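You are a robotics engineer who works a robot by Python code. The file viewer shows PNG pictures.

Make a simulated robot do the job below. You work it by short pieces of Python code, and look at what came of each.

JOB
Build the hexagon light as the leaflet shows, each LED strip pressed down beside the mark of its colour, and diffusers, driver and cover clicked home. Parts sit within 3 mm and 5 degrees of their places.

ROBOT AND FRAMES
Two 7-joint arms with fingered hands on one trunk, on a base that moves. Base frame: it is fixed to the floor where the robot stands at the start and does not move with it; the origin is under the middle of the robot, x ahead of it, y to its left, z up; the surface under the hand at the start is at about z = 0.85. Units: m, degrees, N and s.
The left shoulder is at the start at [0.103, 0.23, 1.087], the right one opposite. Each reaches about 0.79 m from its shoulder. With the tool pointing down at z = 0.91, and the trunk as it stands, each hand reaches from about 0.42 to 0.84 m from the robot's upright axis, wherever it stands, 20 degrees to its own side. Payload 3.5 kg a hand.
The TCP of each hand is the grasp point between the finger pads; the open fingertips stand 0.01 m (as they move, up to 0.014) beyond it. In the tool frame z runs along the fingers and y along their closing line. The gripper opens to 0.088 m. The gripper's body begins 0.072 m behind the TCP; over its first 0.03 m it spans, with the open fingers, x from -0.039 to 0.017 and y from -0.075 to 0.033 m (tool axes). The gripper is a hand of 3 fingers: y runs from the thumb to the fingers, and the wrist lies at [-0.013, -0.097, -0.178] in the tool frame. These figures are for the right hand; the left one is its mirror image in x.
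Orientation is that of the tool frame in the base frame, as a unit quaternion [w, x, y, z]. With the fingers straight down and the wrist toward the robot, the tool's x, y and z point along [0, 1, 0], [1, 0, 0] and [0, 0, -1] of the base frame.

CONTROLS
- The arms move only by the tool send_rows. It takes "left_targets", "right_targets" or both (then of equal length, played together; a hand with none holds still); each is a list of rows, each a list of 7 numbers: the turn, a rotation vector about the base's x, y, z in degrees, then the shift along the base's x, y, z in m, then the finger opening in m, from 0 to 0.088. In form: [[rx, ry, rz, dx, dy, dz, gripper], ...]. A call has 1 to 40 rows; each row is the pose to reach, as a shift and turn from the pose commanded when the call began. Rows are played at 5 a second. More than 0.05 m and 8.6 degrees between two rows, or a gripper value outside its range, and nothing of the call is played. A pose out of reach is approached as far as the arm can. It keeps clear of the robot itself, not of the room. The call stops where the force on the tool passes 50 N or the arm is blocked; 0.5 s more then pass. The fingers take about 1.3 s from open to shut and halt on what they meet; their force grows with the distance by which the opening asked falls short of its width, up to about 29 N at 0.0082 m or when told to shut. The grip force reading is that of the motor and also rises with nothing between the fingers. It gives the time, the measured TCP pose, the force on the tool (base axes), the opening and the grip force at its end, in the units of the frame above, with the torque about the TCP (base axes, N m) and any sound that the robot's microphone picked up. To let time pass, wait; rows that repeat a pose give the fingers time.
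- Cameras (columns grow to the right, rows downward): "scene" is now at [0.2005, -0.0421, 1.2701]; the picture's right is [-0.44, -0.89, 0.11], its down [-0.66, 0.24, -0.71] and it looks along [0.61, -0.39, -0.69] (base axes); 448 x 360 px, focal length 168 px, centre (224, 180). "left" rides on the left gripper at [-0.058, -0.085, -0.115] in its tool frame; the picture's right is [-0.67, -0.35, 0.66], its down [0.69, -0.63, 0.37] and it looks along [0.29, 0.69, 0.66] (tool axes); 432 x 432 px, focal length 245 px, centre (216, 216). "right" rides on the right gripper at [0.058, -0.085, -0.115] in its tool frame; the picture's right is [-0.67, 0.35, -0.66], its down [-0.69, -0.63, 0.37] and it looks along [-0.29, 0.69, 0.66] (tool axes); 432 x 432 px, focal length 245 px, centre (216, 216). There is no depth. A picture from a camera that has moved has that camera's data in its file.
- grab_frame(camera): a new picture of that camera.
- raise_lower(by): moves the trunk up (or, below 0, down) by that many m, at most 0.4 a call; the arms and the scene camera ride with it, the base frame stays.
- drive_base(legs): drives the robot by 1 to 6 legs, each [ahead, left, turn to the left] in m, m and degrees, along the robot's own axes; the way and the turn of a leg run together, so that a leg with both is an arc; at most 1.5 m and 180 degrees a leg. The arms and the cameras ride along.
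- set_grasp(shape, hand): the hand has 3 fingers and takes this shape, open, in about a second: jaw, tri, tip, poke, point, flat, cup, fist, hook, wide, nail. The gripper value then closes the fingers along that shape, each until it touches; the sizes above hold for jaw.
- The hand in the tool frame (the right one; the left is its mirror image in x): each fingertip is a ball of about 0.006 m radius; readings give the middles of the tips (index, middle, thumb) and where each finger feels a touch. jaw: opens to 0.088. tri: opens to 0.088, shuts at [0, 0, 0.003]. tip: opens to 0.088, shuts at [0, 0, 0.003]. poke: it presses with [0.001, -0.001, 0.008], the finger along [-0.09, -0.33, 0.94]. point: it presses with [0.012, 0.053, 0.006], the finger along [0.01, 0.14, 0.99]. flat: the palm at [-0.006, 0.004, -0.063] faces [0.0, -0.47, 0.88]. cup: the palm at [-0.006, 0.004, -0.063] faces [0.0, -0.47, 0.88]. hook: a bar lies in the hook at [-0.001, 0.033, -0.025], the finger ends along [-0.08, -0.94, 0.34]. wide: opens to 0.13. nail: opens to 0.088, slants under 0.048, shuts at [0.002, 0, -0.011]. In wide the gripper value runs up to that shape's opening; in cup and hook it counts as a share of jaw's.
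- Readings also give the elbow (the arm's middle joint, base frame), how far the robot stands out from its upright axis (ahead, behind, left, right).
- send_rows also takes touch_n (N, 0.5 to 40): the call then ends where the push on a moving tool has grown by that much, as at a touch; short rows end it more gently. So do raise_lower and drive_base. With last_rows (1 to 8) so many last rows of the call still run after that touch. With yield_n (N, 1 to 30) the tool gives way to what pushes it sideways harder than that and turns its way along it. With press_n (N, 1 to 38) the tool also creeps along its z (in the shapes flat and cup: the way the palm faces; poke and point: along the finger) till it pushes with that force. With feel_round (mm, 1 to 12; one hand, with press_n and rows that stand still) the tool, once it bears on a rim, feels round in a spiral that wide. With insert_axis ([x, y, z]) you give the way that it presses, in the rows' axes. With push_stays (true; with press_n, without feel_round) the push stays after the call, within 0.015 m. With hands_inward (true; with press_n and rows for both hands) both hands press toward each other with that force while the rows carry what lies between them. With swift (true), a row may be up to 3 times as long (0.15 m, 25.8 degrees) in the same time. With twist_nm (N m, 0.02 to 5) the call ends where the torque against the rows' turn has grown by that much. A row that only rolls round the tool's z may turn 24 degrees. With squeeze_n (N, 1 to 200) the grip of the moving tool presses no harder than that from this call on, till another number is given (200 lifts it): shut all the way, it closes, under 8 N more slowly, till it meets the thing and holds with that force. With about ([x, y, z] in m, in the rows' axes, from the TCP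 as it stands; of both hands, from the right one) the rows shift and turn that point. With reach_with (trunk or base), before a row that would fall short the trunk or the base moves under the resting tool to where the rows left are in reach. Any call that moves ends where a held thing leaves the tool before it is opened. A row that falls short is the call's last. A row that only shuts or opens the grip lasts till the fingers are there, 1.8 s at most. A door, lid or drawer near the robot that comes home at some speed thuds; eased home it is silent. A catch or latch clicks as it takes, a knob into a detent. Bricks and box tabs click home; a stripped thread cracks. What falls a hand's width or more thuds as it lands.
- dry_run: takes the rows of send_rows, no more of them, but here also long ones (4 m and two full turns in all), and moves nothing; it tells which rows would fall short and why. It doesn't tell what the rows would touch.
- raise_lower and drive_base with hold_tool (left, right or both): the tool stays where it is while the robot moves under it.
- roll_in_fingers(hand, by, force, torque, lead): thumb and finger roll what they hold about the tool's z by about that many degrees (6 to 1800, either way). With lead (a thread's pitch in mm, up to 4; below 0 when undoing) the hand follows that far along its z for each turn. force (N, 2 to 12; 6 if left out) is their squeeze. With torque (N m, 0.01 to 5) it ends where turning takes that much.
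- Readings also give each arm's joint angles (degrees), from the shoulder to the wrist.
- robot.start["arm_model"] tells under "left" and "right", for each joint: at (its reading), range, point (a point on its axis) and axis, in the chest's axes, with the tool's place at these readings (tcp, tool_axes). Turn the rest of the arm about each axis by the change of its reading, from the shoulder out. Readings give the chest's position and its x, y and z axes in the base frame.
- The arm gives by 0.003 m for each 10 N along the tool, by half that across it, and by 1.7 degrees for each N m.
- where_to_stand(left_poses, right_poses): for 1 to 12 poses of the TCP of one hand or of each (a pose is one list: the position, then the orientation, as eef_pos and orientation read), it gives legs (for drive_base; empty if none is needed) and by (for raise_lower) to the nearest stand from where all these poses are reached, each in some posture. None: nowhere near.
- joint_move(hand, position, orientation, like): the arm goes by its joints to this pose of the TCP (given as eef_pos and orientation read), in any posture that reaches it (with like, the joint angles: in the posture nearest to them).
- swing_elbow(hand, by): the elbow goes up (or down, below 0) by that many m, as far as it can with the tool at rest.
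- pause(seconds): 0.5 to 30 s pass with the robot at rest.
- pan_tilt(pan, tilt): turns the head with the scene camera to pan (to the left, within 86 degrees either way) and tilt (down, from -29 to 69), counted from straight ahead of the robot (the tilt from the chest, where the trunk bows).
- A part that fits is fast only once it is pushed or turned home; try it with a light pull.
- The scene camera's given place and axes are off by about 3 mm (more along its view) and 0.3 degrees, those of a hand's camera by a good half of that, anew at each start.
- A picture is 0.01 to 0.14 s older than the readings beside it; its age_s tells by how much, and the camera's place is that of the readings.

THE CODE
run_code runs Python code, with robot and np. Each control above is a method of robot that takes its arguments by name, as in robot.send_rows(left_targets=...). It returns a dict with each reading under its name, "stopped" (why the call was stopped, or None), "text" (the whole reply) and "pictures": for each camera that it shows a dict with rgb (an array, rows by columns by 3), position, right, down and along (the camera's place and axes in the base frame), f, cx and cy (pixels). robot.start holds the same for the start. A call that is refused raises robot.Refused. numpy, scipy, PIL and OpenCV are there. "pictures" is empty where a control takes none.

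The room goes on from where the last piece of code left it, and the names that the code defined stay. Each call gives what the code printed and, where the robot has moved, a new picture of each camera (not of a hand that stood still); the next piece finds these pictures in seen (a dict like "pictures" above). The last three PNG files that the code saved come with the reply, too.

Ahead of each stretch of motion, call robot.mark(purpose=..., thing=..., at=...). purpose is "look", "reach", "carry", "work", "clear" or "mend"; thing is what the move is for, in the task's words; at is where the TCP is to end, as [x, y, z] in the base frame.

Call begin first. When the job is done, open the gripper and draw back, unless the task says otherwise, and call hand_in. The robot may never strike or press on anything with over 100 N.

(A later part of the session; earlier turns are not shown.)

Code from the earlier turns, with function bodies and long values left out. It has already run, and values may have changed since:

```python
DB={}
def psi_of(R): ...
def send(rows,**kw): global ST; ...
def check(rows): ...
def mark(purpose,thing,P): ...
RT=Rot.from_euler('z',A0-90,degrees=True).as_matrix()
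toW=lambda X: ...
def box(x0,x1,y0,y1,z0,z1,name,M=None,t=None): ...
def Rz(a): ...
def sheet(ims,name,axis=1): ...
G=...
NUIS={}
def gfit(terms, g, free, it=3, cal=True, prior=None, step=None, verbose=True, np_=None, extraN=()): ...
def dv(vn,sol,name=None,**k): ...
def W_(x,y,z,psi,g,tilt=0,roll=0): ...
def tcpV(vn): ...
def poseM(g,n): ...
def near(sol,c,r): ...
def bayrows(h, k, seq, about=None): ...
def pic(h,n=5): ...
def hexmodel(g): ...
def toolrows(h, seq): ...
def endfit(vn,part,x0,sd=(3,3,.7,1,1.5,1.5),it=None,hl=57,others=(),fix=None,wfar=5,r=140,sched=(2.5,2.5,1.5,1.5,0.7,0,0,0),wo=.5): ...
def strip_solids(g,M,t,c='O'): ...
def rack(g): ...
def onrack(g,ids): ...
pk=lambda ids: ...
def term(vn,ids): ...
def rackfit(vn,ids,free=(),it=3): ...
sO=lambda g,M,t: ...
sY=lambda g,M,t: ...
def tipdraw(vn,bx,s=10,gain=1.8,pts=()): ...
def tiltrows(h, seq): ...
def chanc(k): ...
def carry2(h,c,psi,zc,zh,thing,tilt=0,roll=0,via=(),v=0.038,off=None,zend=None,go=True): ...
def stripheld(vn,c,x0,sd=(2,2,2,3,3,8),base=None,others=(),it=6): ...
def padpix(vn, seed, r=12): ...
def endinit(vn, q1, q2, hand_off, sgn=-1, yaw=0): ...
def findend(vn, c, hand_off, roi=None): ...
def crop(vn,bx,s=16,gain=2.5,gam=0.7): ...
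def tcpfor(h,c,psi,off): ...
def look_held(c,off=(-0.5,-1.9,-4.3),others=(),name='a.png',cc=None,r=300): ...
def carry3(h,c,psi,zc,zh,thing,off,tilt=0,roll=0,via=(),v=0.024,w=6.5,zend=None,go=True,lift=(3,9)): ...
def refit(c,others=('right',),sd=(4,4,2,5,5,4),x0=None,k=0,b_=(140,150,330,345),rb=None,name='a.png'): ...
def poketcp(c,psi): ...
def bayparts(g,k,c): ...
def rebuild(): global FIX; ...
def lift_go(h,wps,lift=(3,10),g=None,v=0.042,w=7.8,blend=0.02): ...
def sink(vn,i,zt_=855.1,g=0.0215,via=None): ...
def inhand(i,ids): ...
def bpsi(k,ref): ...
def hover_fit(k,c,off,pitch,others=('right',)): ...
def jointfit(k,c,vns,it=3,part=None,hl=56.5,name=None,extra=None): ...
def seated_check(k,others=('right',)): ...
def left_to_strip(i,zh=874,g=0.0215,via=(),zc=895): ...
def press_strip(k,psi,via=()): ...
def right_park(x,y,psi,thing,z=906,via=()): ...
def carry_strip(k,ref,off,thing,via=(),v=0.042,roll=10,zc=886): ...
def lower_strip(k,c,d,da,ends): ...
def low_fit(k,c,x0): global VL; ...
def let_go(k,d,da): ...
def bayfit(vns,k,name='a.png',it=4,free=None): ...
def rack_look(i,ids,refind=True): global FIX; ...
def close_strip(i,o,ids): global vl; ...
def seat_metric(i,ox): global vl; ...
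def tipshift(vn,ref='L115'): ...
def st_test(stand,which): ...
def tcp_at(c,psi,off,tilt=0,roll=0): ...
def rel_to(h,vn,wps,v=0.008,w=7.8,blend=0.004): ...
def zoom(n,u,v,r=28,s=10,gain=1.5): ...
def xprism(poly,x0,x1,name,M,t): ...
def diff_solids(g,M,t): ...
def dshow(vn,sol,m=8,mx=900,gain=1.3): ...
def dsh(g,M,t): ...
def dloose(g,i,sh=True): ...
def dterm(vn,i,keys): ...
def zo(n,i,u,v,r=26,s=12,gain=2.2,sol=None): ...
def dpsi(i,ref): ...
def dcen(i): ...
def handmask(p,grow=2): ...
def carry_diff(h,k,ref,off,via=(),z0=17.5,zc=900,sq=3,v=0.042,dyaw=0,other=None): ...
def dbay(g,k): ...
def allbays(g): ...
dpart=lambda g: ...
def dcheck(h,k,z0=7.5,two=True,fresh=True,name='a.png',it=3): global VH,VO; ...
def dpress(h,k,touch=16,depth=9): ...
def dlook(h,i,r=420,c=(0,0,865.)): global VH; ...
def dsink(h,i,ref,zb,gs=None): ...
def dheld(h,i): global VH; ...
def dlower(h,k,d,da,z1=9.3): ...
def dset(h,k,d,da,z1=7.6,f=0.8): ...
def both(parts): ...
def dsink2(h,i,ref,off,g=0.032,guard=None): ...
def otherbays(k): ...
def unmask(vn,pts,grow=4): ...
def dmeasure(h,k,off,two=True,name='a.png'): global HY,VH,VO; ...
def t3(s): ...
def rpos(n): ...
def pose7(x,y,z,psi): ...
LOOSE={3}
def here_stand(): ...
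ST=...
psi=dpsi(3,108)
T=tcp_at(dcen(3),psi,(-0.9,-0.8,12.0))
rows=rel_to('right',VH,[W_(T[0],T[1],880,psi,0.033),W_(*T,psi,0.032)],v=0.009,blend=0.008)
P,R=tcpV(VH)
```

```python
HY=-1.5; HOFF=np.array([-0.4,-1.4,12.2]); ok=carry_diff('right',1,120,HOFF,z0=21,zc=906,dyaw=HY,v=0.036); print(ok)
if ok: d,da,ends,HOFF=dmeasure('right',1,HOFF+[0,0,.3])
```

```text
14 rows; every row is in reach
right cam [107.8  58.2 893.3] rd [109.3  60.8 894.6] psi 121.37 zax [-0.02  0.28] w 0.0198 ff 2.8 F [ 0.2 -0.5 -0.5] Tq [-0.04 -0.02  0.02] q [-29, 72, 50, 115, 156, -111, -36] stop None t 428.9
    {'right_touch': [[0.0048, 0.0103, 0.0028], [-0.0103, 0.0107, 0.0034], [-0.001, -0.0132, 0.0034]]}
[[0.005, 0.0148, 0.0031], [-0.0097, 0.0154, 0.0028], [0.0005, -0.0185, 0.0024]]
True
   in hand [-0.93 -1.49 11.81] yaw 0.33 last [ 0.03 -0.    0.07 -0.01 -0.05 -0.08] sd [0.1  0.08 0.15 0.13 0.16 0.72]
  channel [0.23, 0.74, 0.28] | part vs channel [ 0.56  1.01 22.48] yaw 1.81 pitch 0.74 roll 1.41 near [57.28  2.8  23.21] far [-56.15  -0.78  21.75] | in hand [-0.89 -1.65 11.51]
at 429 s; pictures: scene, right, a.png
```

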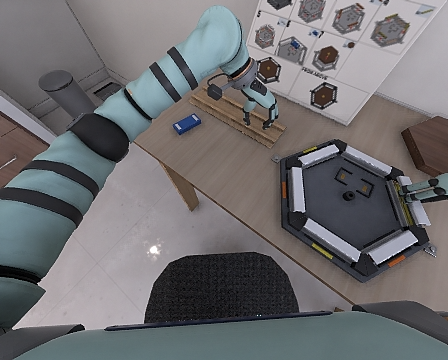

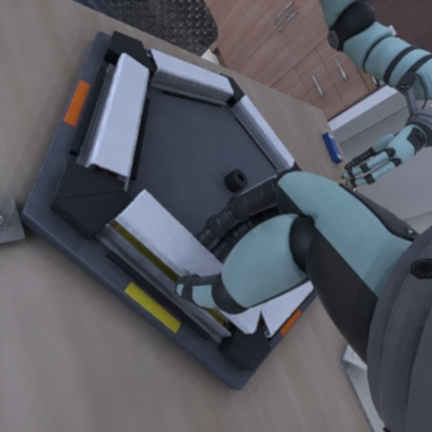

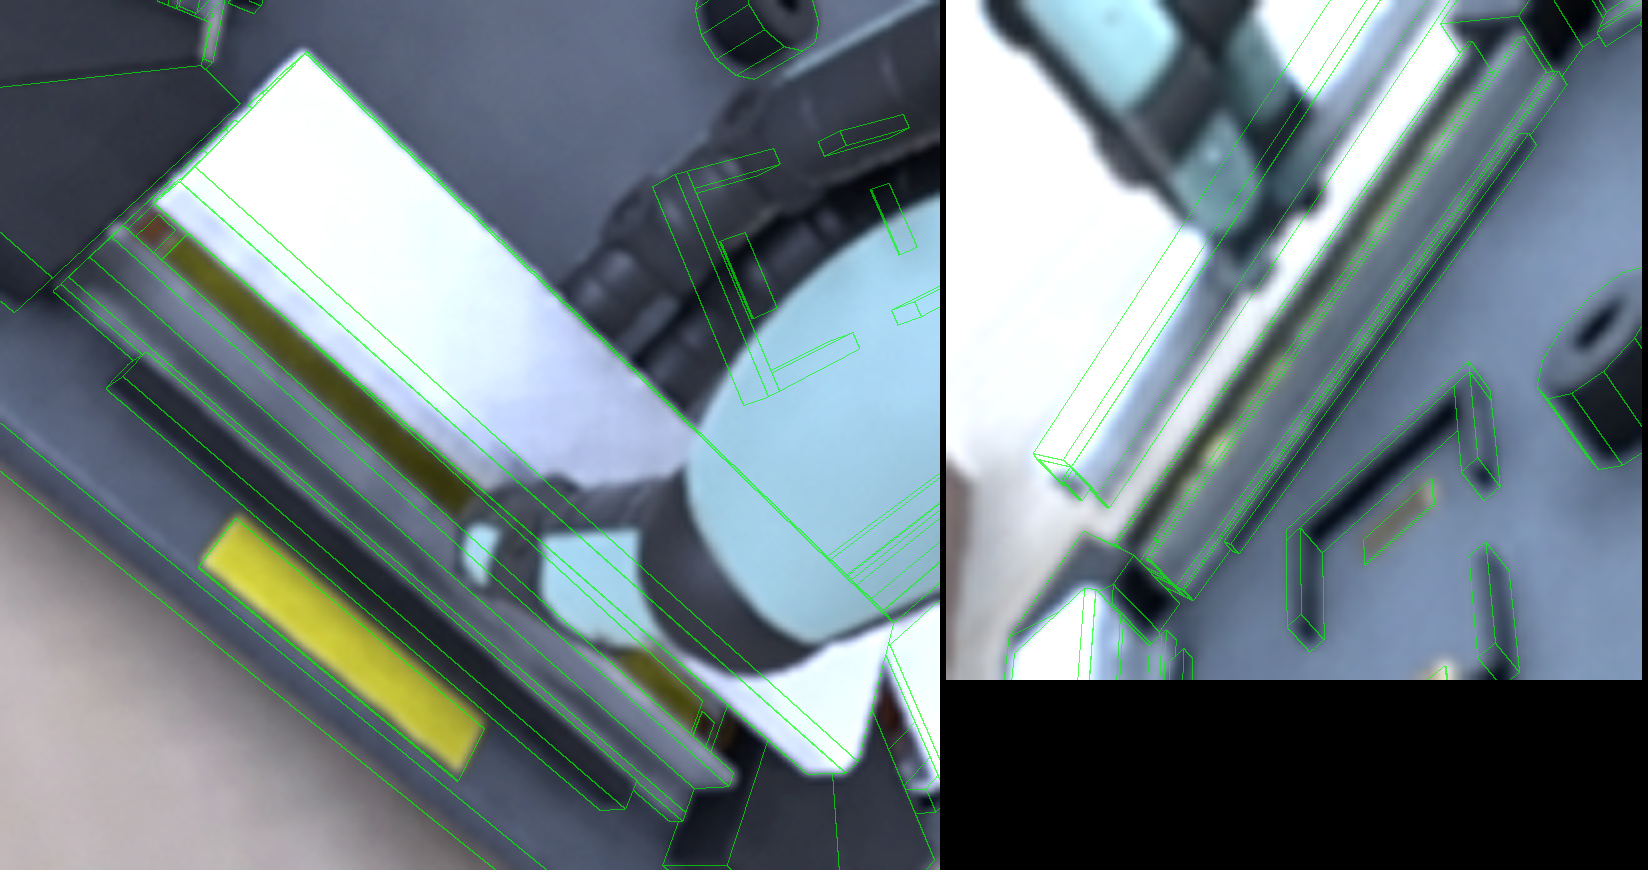

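```python
dlower('right',1,np.array([0.6,0.7,22.2]),1.5,z1=10.8); d,da,ends,HOFF=dmeasure('right',1,HOFF)
```

```text
shift -0.72 -0.70 -11.40 yaw -1.50
right cam [106.   59.1 883.6] rd [108.1  62.1 883.2] psi 119.98 zax [-0.27  0.53] w 0.0199 ff 3.0 F [ 0.  -0.3  1.3] Tq [ 0.01 -0.01  0.01] q [-28, 71, 48, 116, 154, -109, -37] stop None t 430.1
    {'right_touch': [[0.0046, 0.0115, 0.0024], [-0.0093, 0.0112, 0.0028], [0.0014, -0.0129, 0.0031]]}
   in hand [-0.53 -1.34 11.53] yaw -3.75 last [-0.02  0.02  0.05 -0.02 -0.1   0.08] sd [0.13 0.07 0.1  0.1  0.12 0.48]
  channel [0.06, 0.69, 0.12] | part vs channel [-0.22  0.38 11.44] yaw -3.62 pitch -1.95 roll 1.41 near [56.39 -3.2   9.51] far [-56.82   3.97  13.37] | in hand [-0.44 -1.56 11.26]
at 430 s; pictures: scene, right, a.png
```

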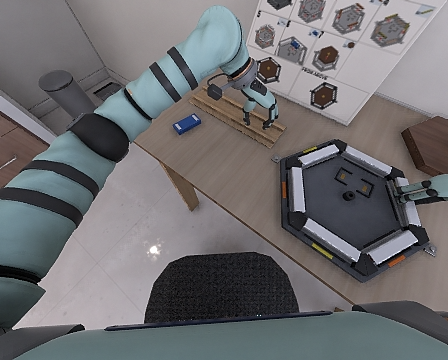

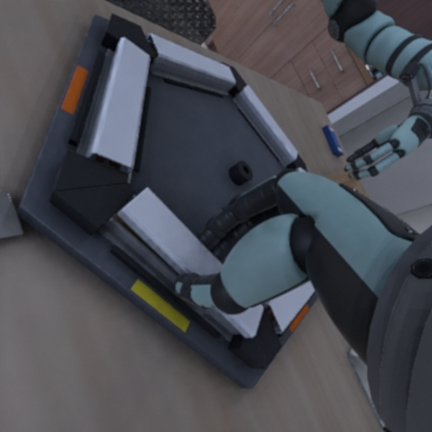

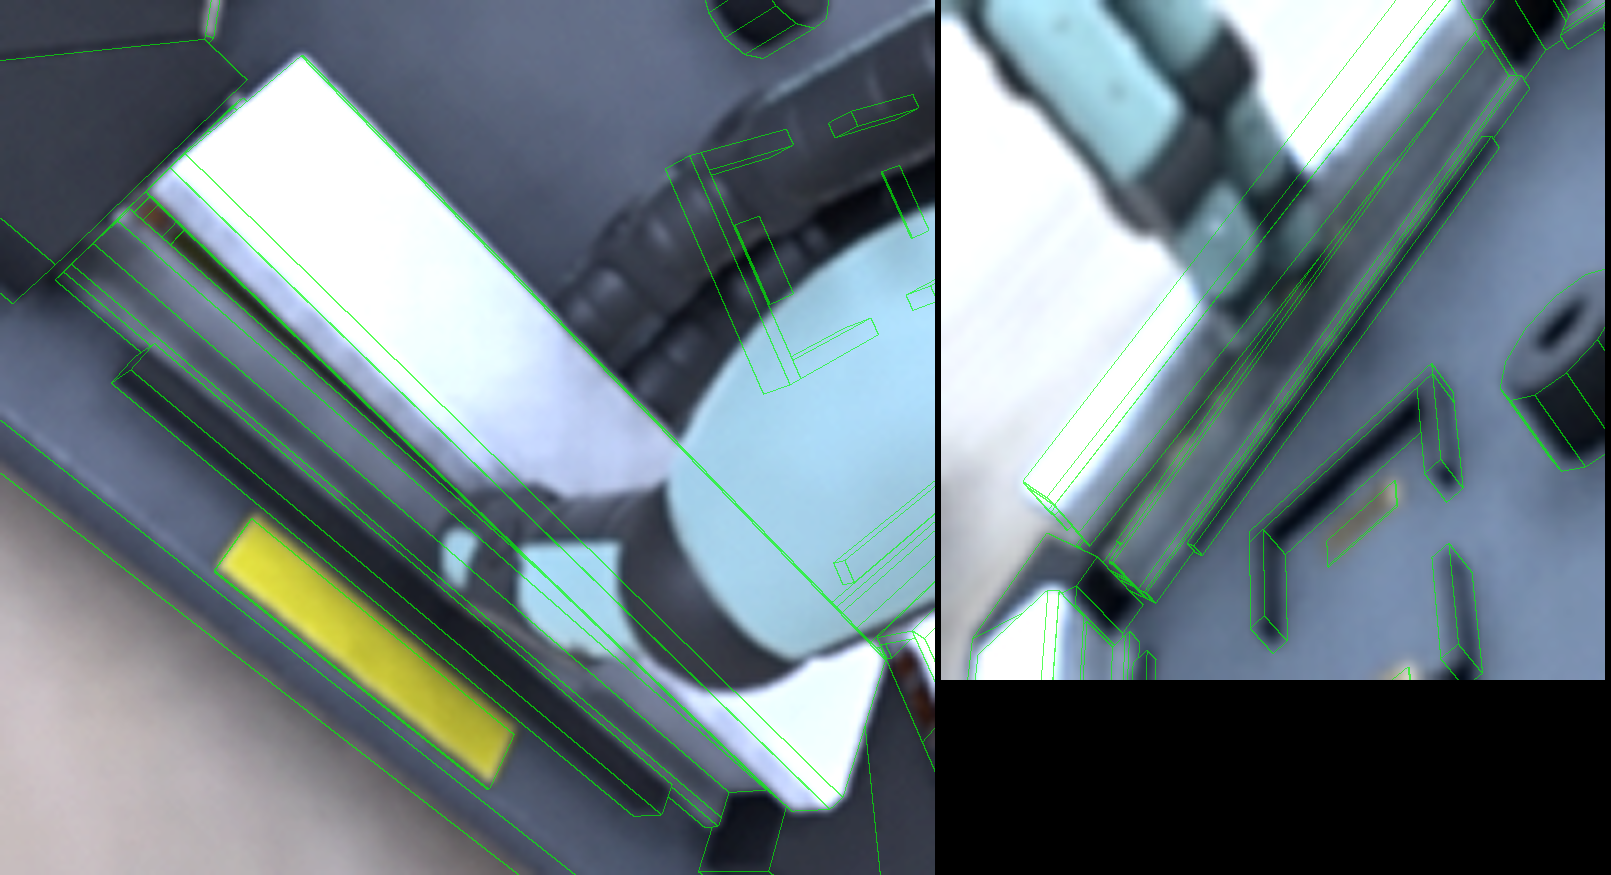

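```python
mark('mend','diffuser',toW([107,62,884]))
send(bayrows('right',1,[(0.3,0,1.5,0.8),(0.7,-0.3,2.0,2.4),(0.7,-0.3,2.0,3.0)])); d,da,ends,HOFF=dmeasure('right',1,HOFF)
```

```text
right cam [105.7  60.2 885.3] rd [107.2  60.  884.3] psi 122.64 zax [-0.27  0.22] w 0.0202 ff 3.2 F [ 0.4 -0.1 -0.3] Tq [0.05 0.   0.01] q [-27, 72, 47, 115, 155, -111, -38] stop None t 430.9
    {'right_touch': [[0.0047, 0.0112, 0.0035], [-0.0098, 0.0107, 0.0036], [0.0003, -0.0134, 0.0029]]}
   in hand [-0.88 -1.47 11.73] yaw -2.16 last [ 0.02  0.02  0.   -0.05 -0.04 -0.16] sd [0.1  0.07 0.09 0.1  0.11 0.44]
  channel [0.04, 0.57, 0.35] | part vs channel [-0.84  0.05 12.32] yaw 0.37 pitch -2.14 roll 0.28 near [55.86  0.42 10.2 ] far [-57.55  -0.32  14.44] | in hand [-0.86 -1.67 11.39]
at 431 s; pictures: scene, a.png
```

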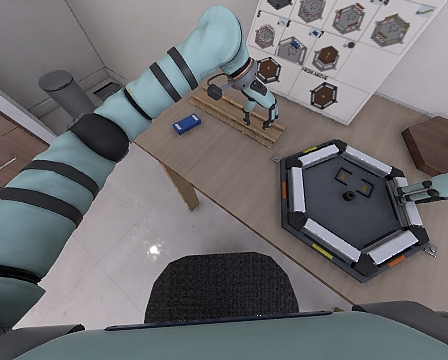

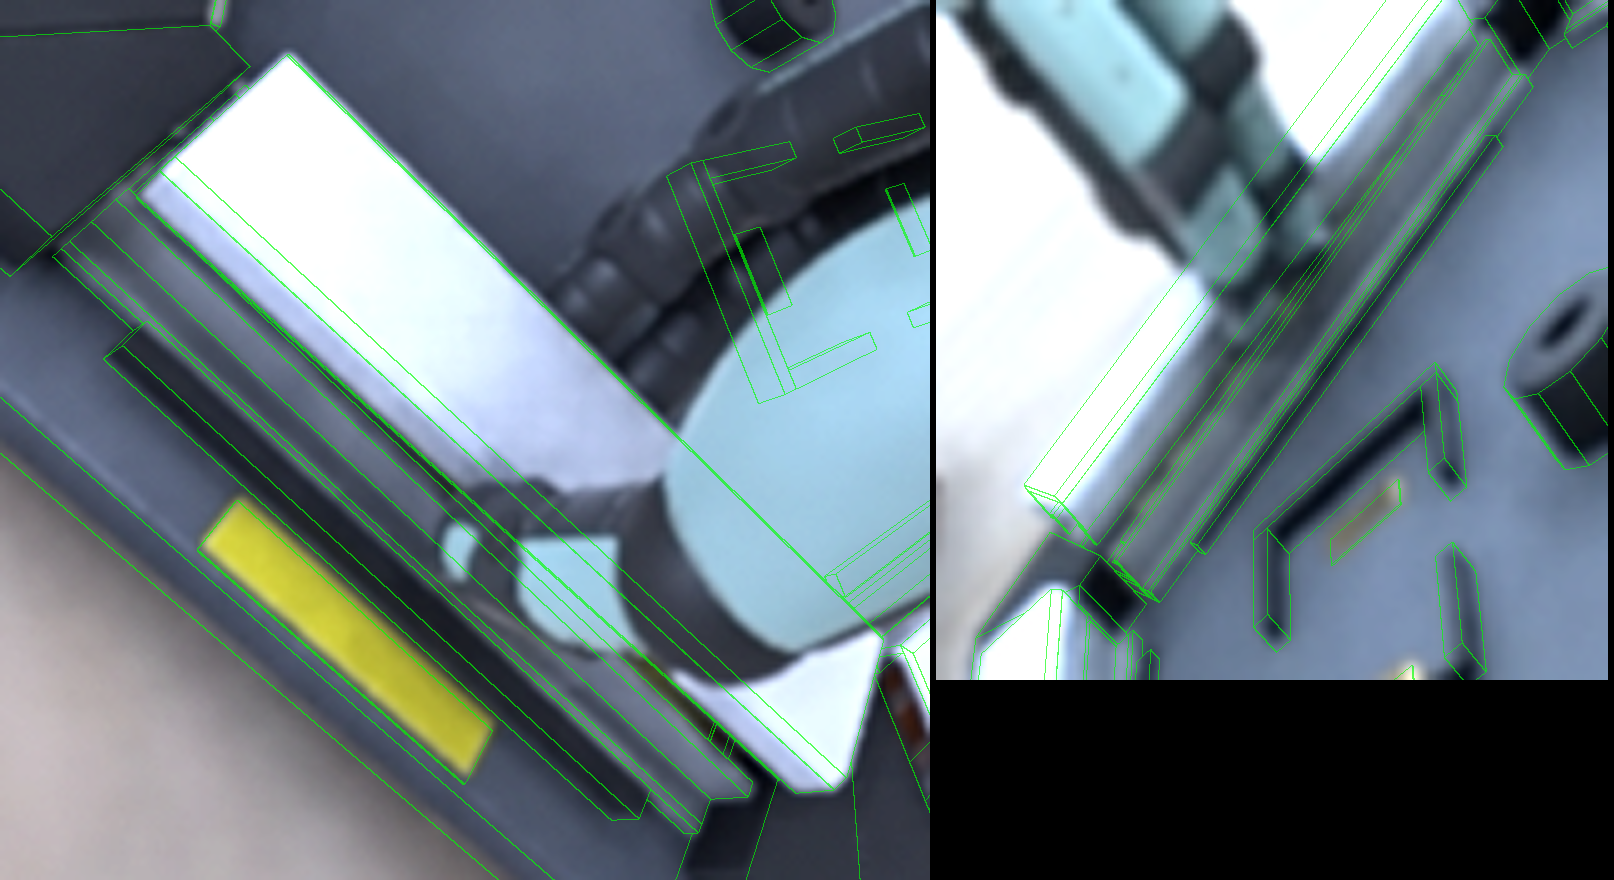

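```python
mark('carry','diffuser',toW([107,62,880]))
send(bayrows('right',1,[(1.3,0,0,-0.2),(1.3,0,-1.4,-0.2),(1.3,0,-2.9,-0.2)])); d,da,ends,HOFF=dmeasure('right',1,HOFF)
```

```text
right cam [106.6  58.4 881.5] rd [106.7  60.2 882. ] psi 122.72 zax [-0.25  0.21] w 0.0202 ff 2.9 F [-0.8  0.2 -0.1] Tq [-0.02 -0.03  0.  ] q [-27, 72, 47, 115, 155, -111, -39] stop None t 431.8
    {'right_touch': [[0.0047, 0.0104, 0.0033], [-0.0089, 0.0109, 0.0025], [-0.0005, -0.0128, 0.0028]]}
   in hand [-1.09 -1.11 11.63] yaw -1.70 last [-0.    0.01 -0.01 -0.04 -0.04  0.03] sd [0.1  0.07 0.1  0.1  0.11 0.5 ]
  channel [-0.21, 0.14, 0.94] | part vs channel [0.54 0.08 9.55] yaw 0.30 pitch -1.87 roll 0.66 near [57.26  0.38  7.71] far [-56.18  -0.22  11.4 ] | in hand [-1.04 -1.18 11.49]
at 432 s; pictures: scene, a.png
```

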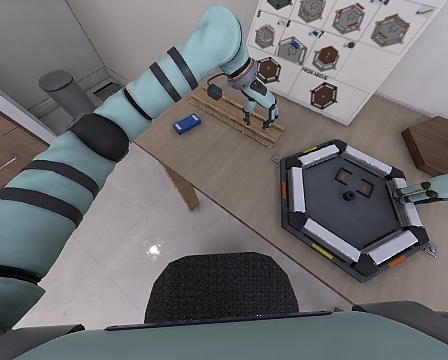

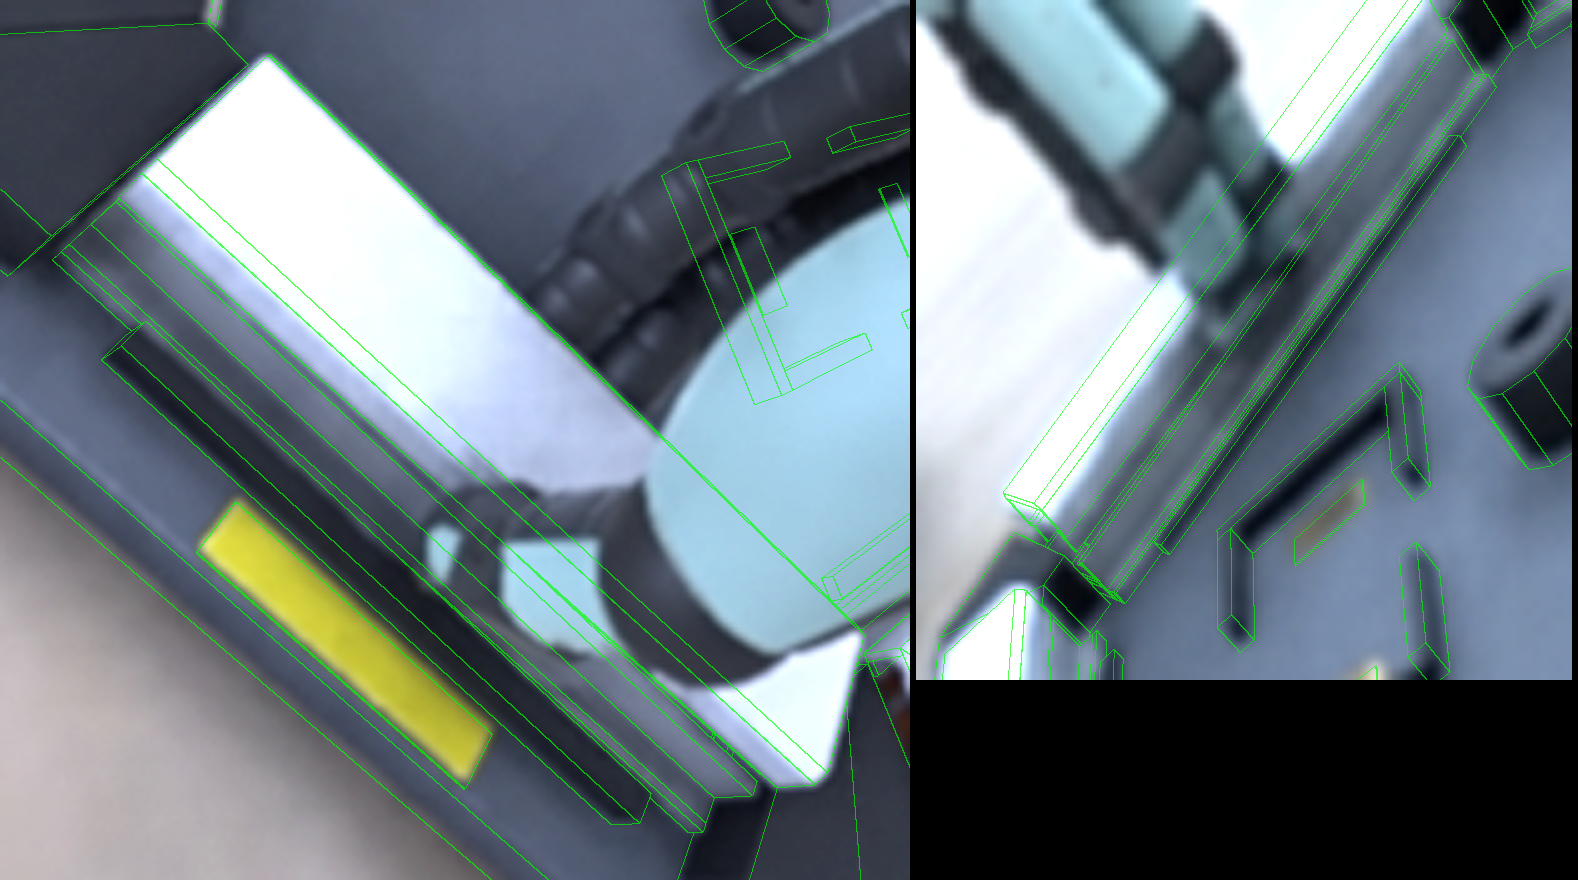

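```python
print(VH,VO); ims=[]
for vn in ('R234',VH):
    row=[]
    for (y,a) in (None,None),(0.14,0.94),(1.0,0.2),(1.5,0.16):
        if y is None: sol=[]
        else: gg=dict(G); gg.update(b1y=y,b1a=a,b1x=0.2); sol=near(hexmodel(G),chanc(1)[0],150)+bayparts(gg,1,None)
        row.append(dv(vn,sol,s=9,gain=2.6,bx=(195,305,247,357)))
    ims.append(sheet(row,None))
sheet(ims,'a.png',axis=0)
```

```text
R240 L241
at 432 s; pictures: a.png
```

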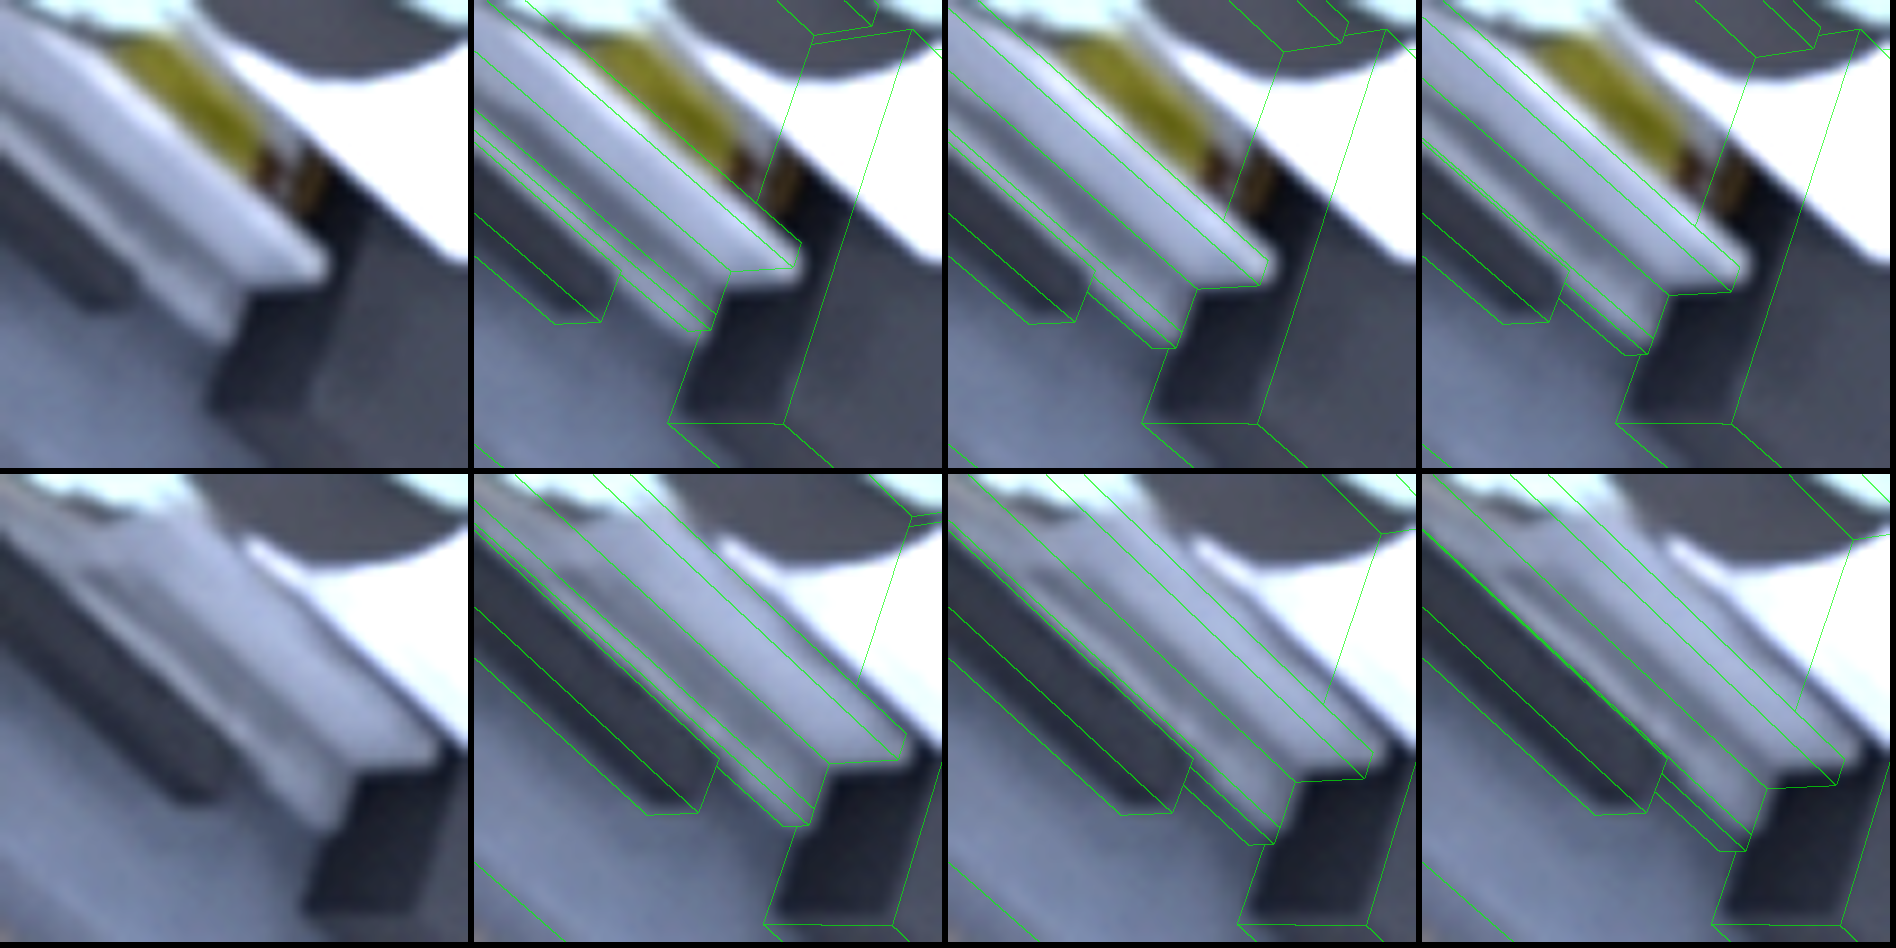

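```python
dset('right',1,np.array([0.4,0.0,9.55]),0.35,z1=7.7)
```

```text
right cam [106.7  57.9 880.5] rd [107.1  60.1 879.8] psi 122.64 zax [-0.21  0.23] w 0.0288 ff 0.1 F [ 0.1 -0.1 -0.3] Tq [-0.02  0.02  0.01] q [-27, 72, 47, 115, 155, -110, -39] stop None t 433.4
e1x=0.19(0.09) e1y=0.36(0.09) e1z=8.11(0.08) e1a=-0.14(0.08) e1p=0.31(0.07) e1r=-0.87(0.25) b1x=-0.31(0.06) b1y=-0.03(0.06) b1a=0.92(0.06)
rms ['R242 3.1', 'R242 3.1', 'L243 4.1', 'L243 7.7'] last step 0.13
at 433 s; pictures: scene, right, a.png
```

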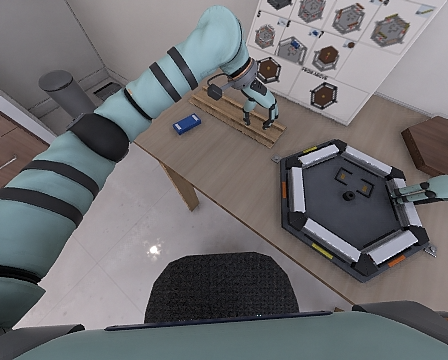

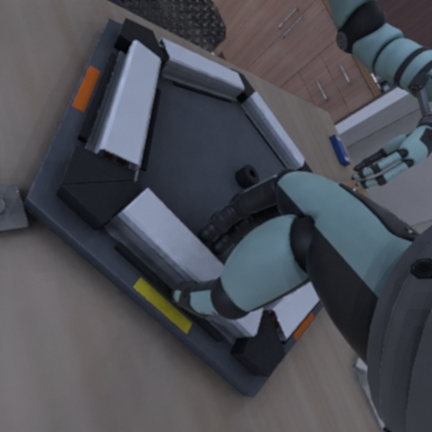

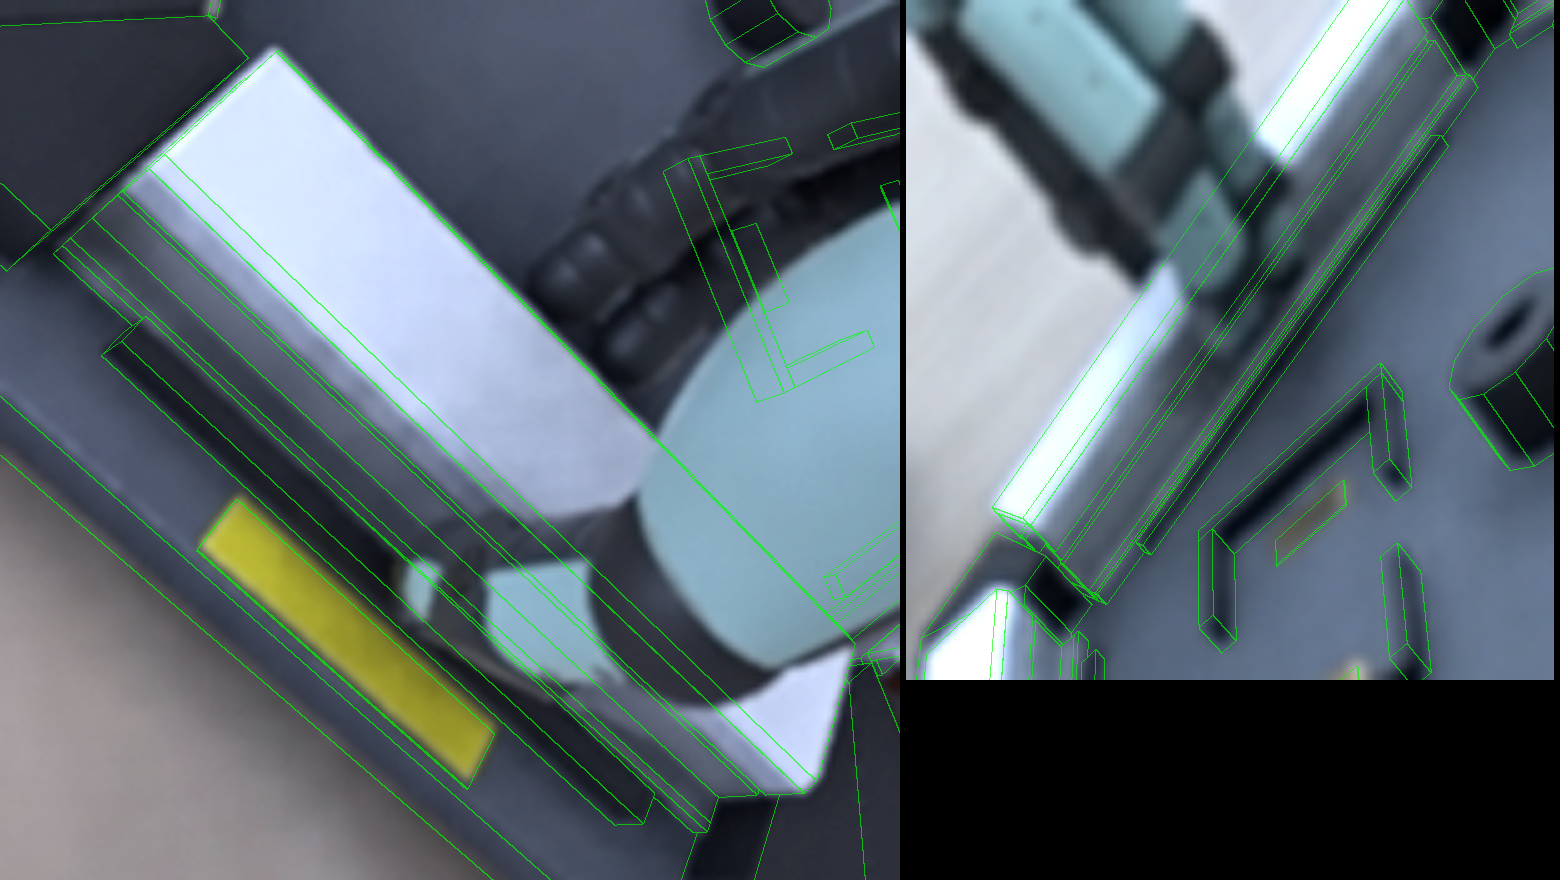

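```python
dpress('right',1,depth=9.5); G['e1z']=6.8; dcheck('right',1)
```

```text
up 14.9 shift [0.3 0.2]
right cam [106.9  57.6 895.1] rd [107.1  60.9 895.2] psi 122.58 zax [-0.31  0.2 ] w 0.0 ff 8.2 F [0.1 0.3 0.2] Tq [-0.01 -0.   -0.01] q [-28, 73, 50, 115, 157, -111, -38] stop None t 435.7
right cam [107.2  58.8 890.1] rd [108.4  60.7 889.8] psi 122.69 zax [-0.24  0.25] w 0.0 ff 7.4 F [0.6 0.3 2.8] Tq [ 0.04 -0.02  0.  ] q [-28, 72, 49, 115, 156, -111, -38] stop stopped in row 7 (right hand): the force on the tool changed by as much as was asked; the commanded pose now lies on the row's line, as far along as the tool got t 437.8
    {'heard': 'snap', 'stopped in row 7 (right hand)': "the force on the tool changed by as much as was asked; the commanded pose now lies on the row's line, as far along as the tool got"}
e1x=0.09(0.09) e1y=0.16(0.09) e1z=6.73(0.08) e1a=-0.18(0.06) e1p=0.36(0.07) e1r=-0.77(0.31) b1x=-0.21(0.06) b1y=0.21(0.06) b1a=0.83(0.06)
rms ['R244 3.2', 'R244 3.2', 'L245 3.8', 'L245 7.7'] last step 0.06
at 441 s; pictures: scene, right, a.png
```

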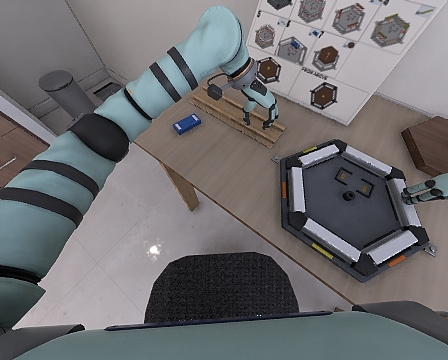

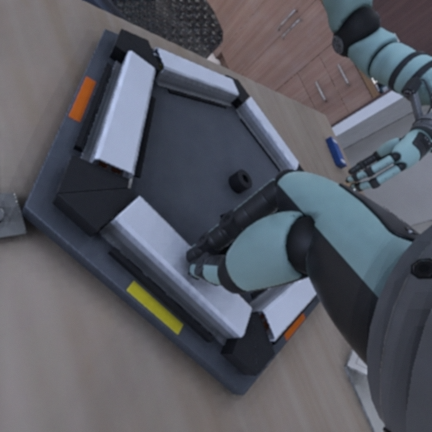

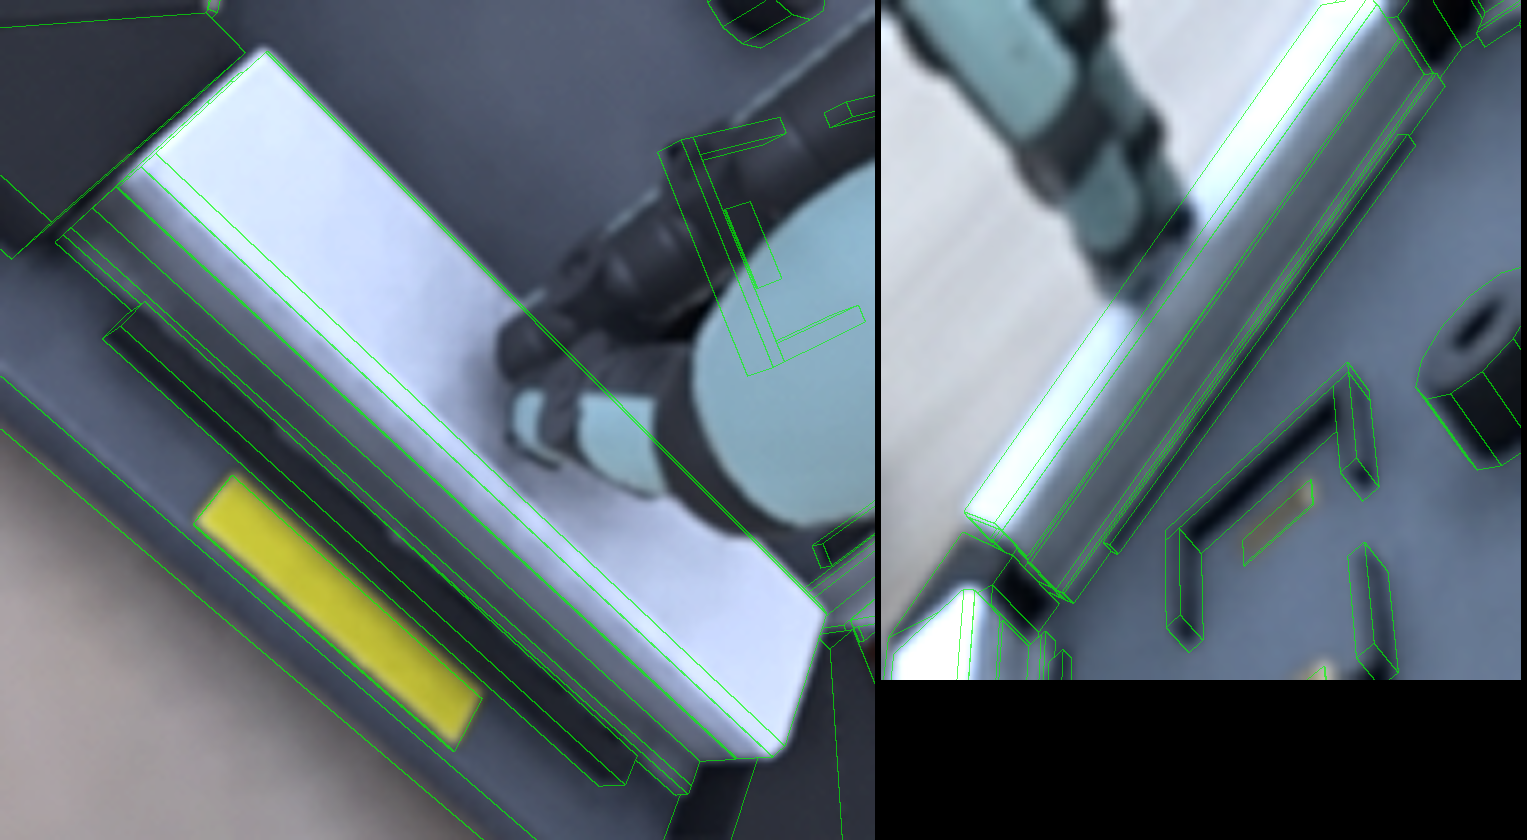

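```python
def drv_solids(g,M,t):
    L,W,H=g['v_L'],g['v_W'],g['v_H']; S_=[box(-L,L,-W,W,0,H,'drv',M,t)]
    for s in (1,-1): S_.append(box(s*g['v_lx']-g['v_lw'],s*g['v_lx']+g['v_lw'],-g['v_ll'],g['v_ll'],H,H+.2,'label',M,t))
    return S_
G.update(v_L=40.,v_W=17.5,v_H=15.,v_lx=30.,v_lw=4.,v_ll=10.,vx=-475.,vy=-60.,va=77.)
vloose=lambda g:drv_solids(g,Rz(g['va']),np.array([g['vx'],g['vy'],g['zt']]))
vs=pic('scene')
sheet([dshow(v,vloose(G),m=25,mx=600,gain=1.5) for v in ('L149','L106','L107')],'a.png')
sheet([dv('R231',[],s=1,gain=1.3,bx=(0,0,10,10)),dv('R230' if 'R230' in DB else 'R228',[],s=1,gain=1.3,bx=(0,0,10,10)),dv('R211',[],s=8,gain=1.6,bx=(310,60,432,215))],'b.png')
```

```text
at 444 s; pictures: a.png, b.png
```

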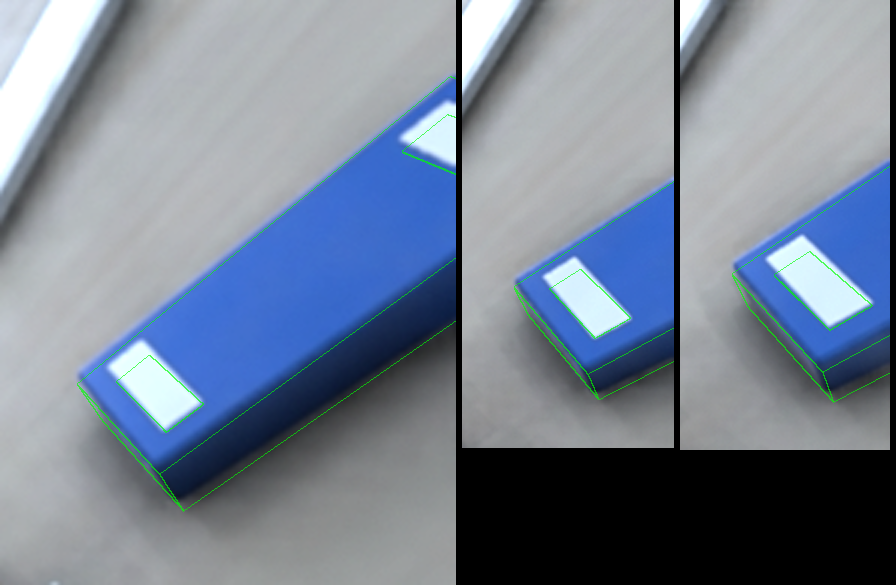

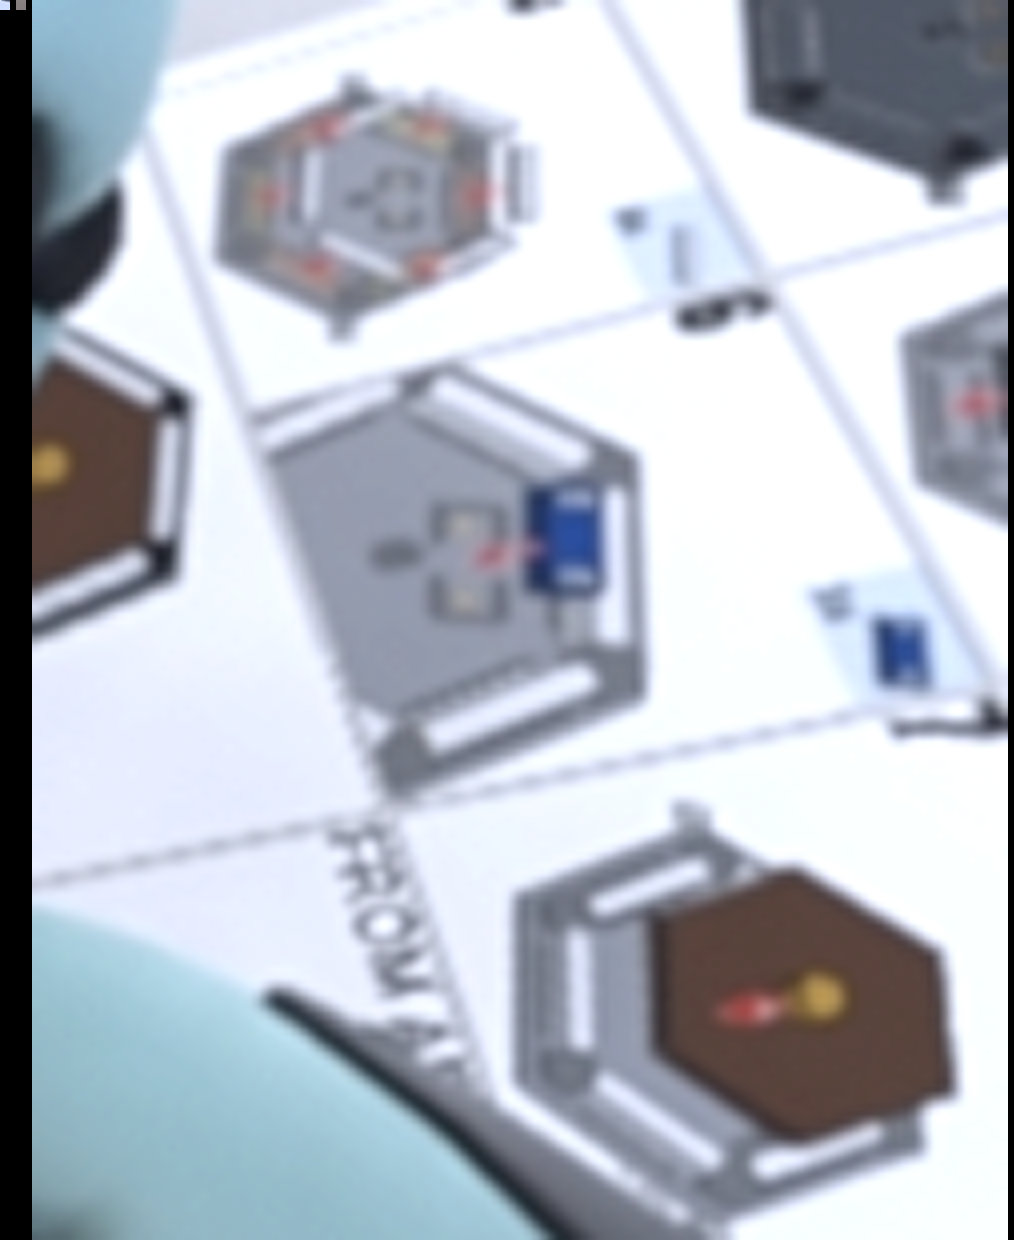

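```python
G['vx']+=2.0
VV=['L148','L149','L151','L106','L107','L111','R242',vs]
keys=['v_L','v_W','v_H','v_lx','v_lw','v_ll','vx','vy','va']
terms=[(vn,vloose,keys,dict(pad=4)) for vn in VV]
gfit(terms,G,keys,it=7,cal=False,np_=np.array([.7,.7,.5,.1,.1,.1]),step={'va':.4},prior={'v_L':(40,1),'v_W':(17.5,1)})
sheet([dshow(v,vloose(G),m=15,mx=450,gain=1.5) for v in ('L148','L149','L107','R242',vs)],'a.png')
```

```text
v_L=40.04(0.04) v_W=17.45(0.03) v_H=15.74(0.04) v_lx=30.11(0.03) v_lw=4.14(0.01) v_ll=12.40(0.03) vx=-473.62(0.07) vy=-60.68(0.07) va=74.79(0.04)
rms ['L148 2.9', 'L149 4.0', 'L151 4.0', 'L106 3.8', 'L107 3.8', 'L111 4.6', 'R242 4.5', 'S246 8.2'] last step 0.14
at 444 s; pictures: a.png
```

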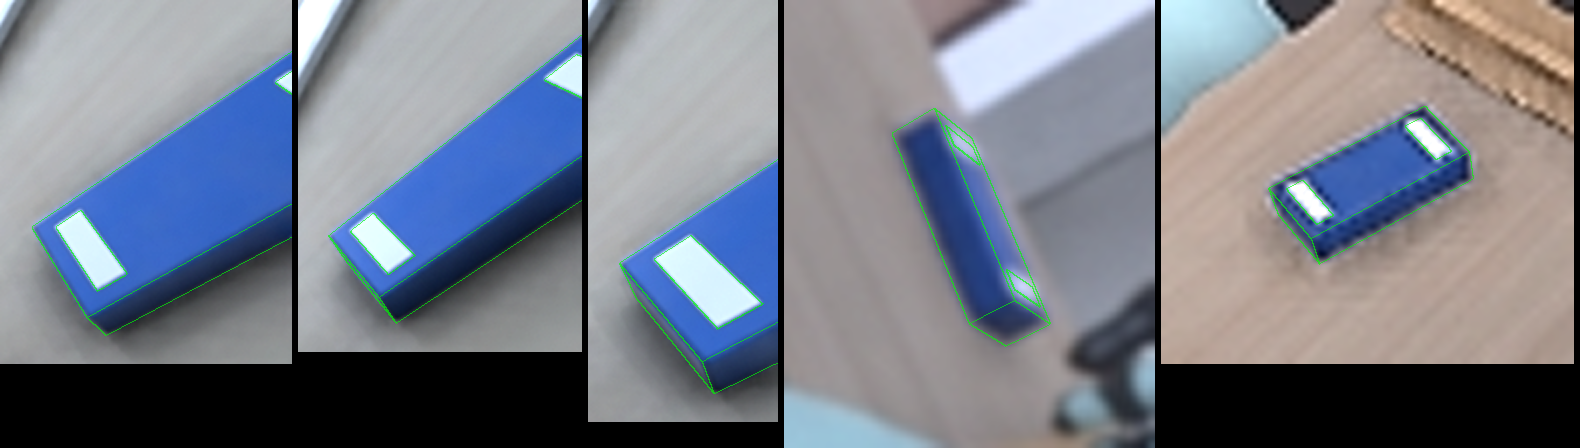

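```python
cr=lambda g:[s for s in hexmodel(g) if np.linalg.norm(s['V'].mean(0)[:2]-[-.9,49])<48 and s['name']!='plate' and s['V'][:,2].max()>g['zp']+.01]
print([s['name'] for s in cr(G)])
sheet([dv('R228',[],s=5,gain=2.5,bx=(0,280,200,432)),dv('R228',cr(G),s=5,gain=2.5,bx=(0,280,200,432))],'a.png',axis=0)
```

```text
['cr', 'cr', 'cr', 'pad', 'cr', 'cr', 'cr', 'pad']
at 444 s; pictures: a.png
```

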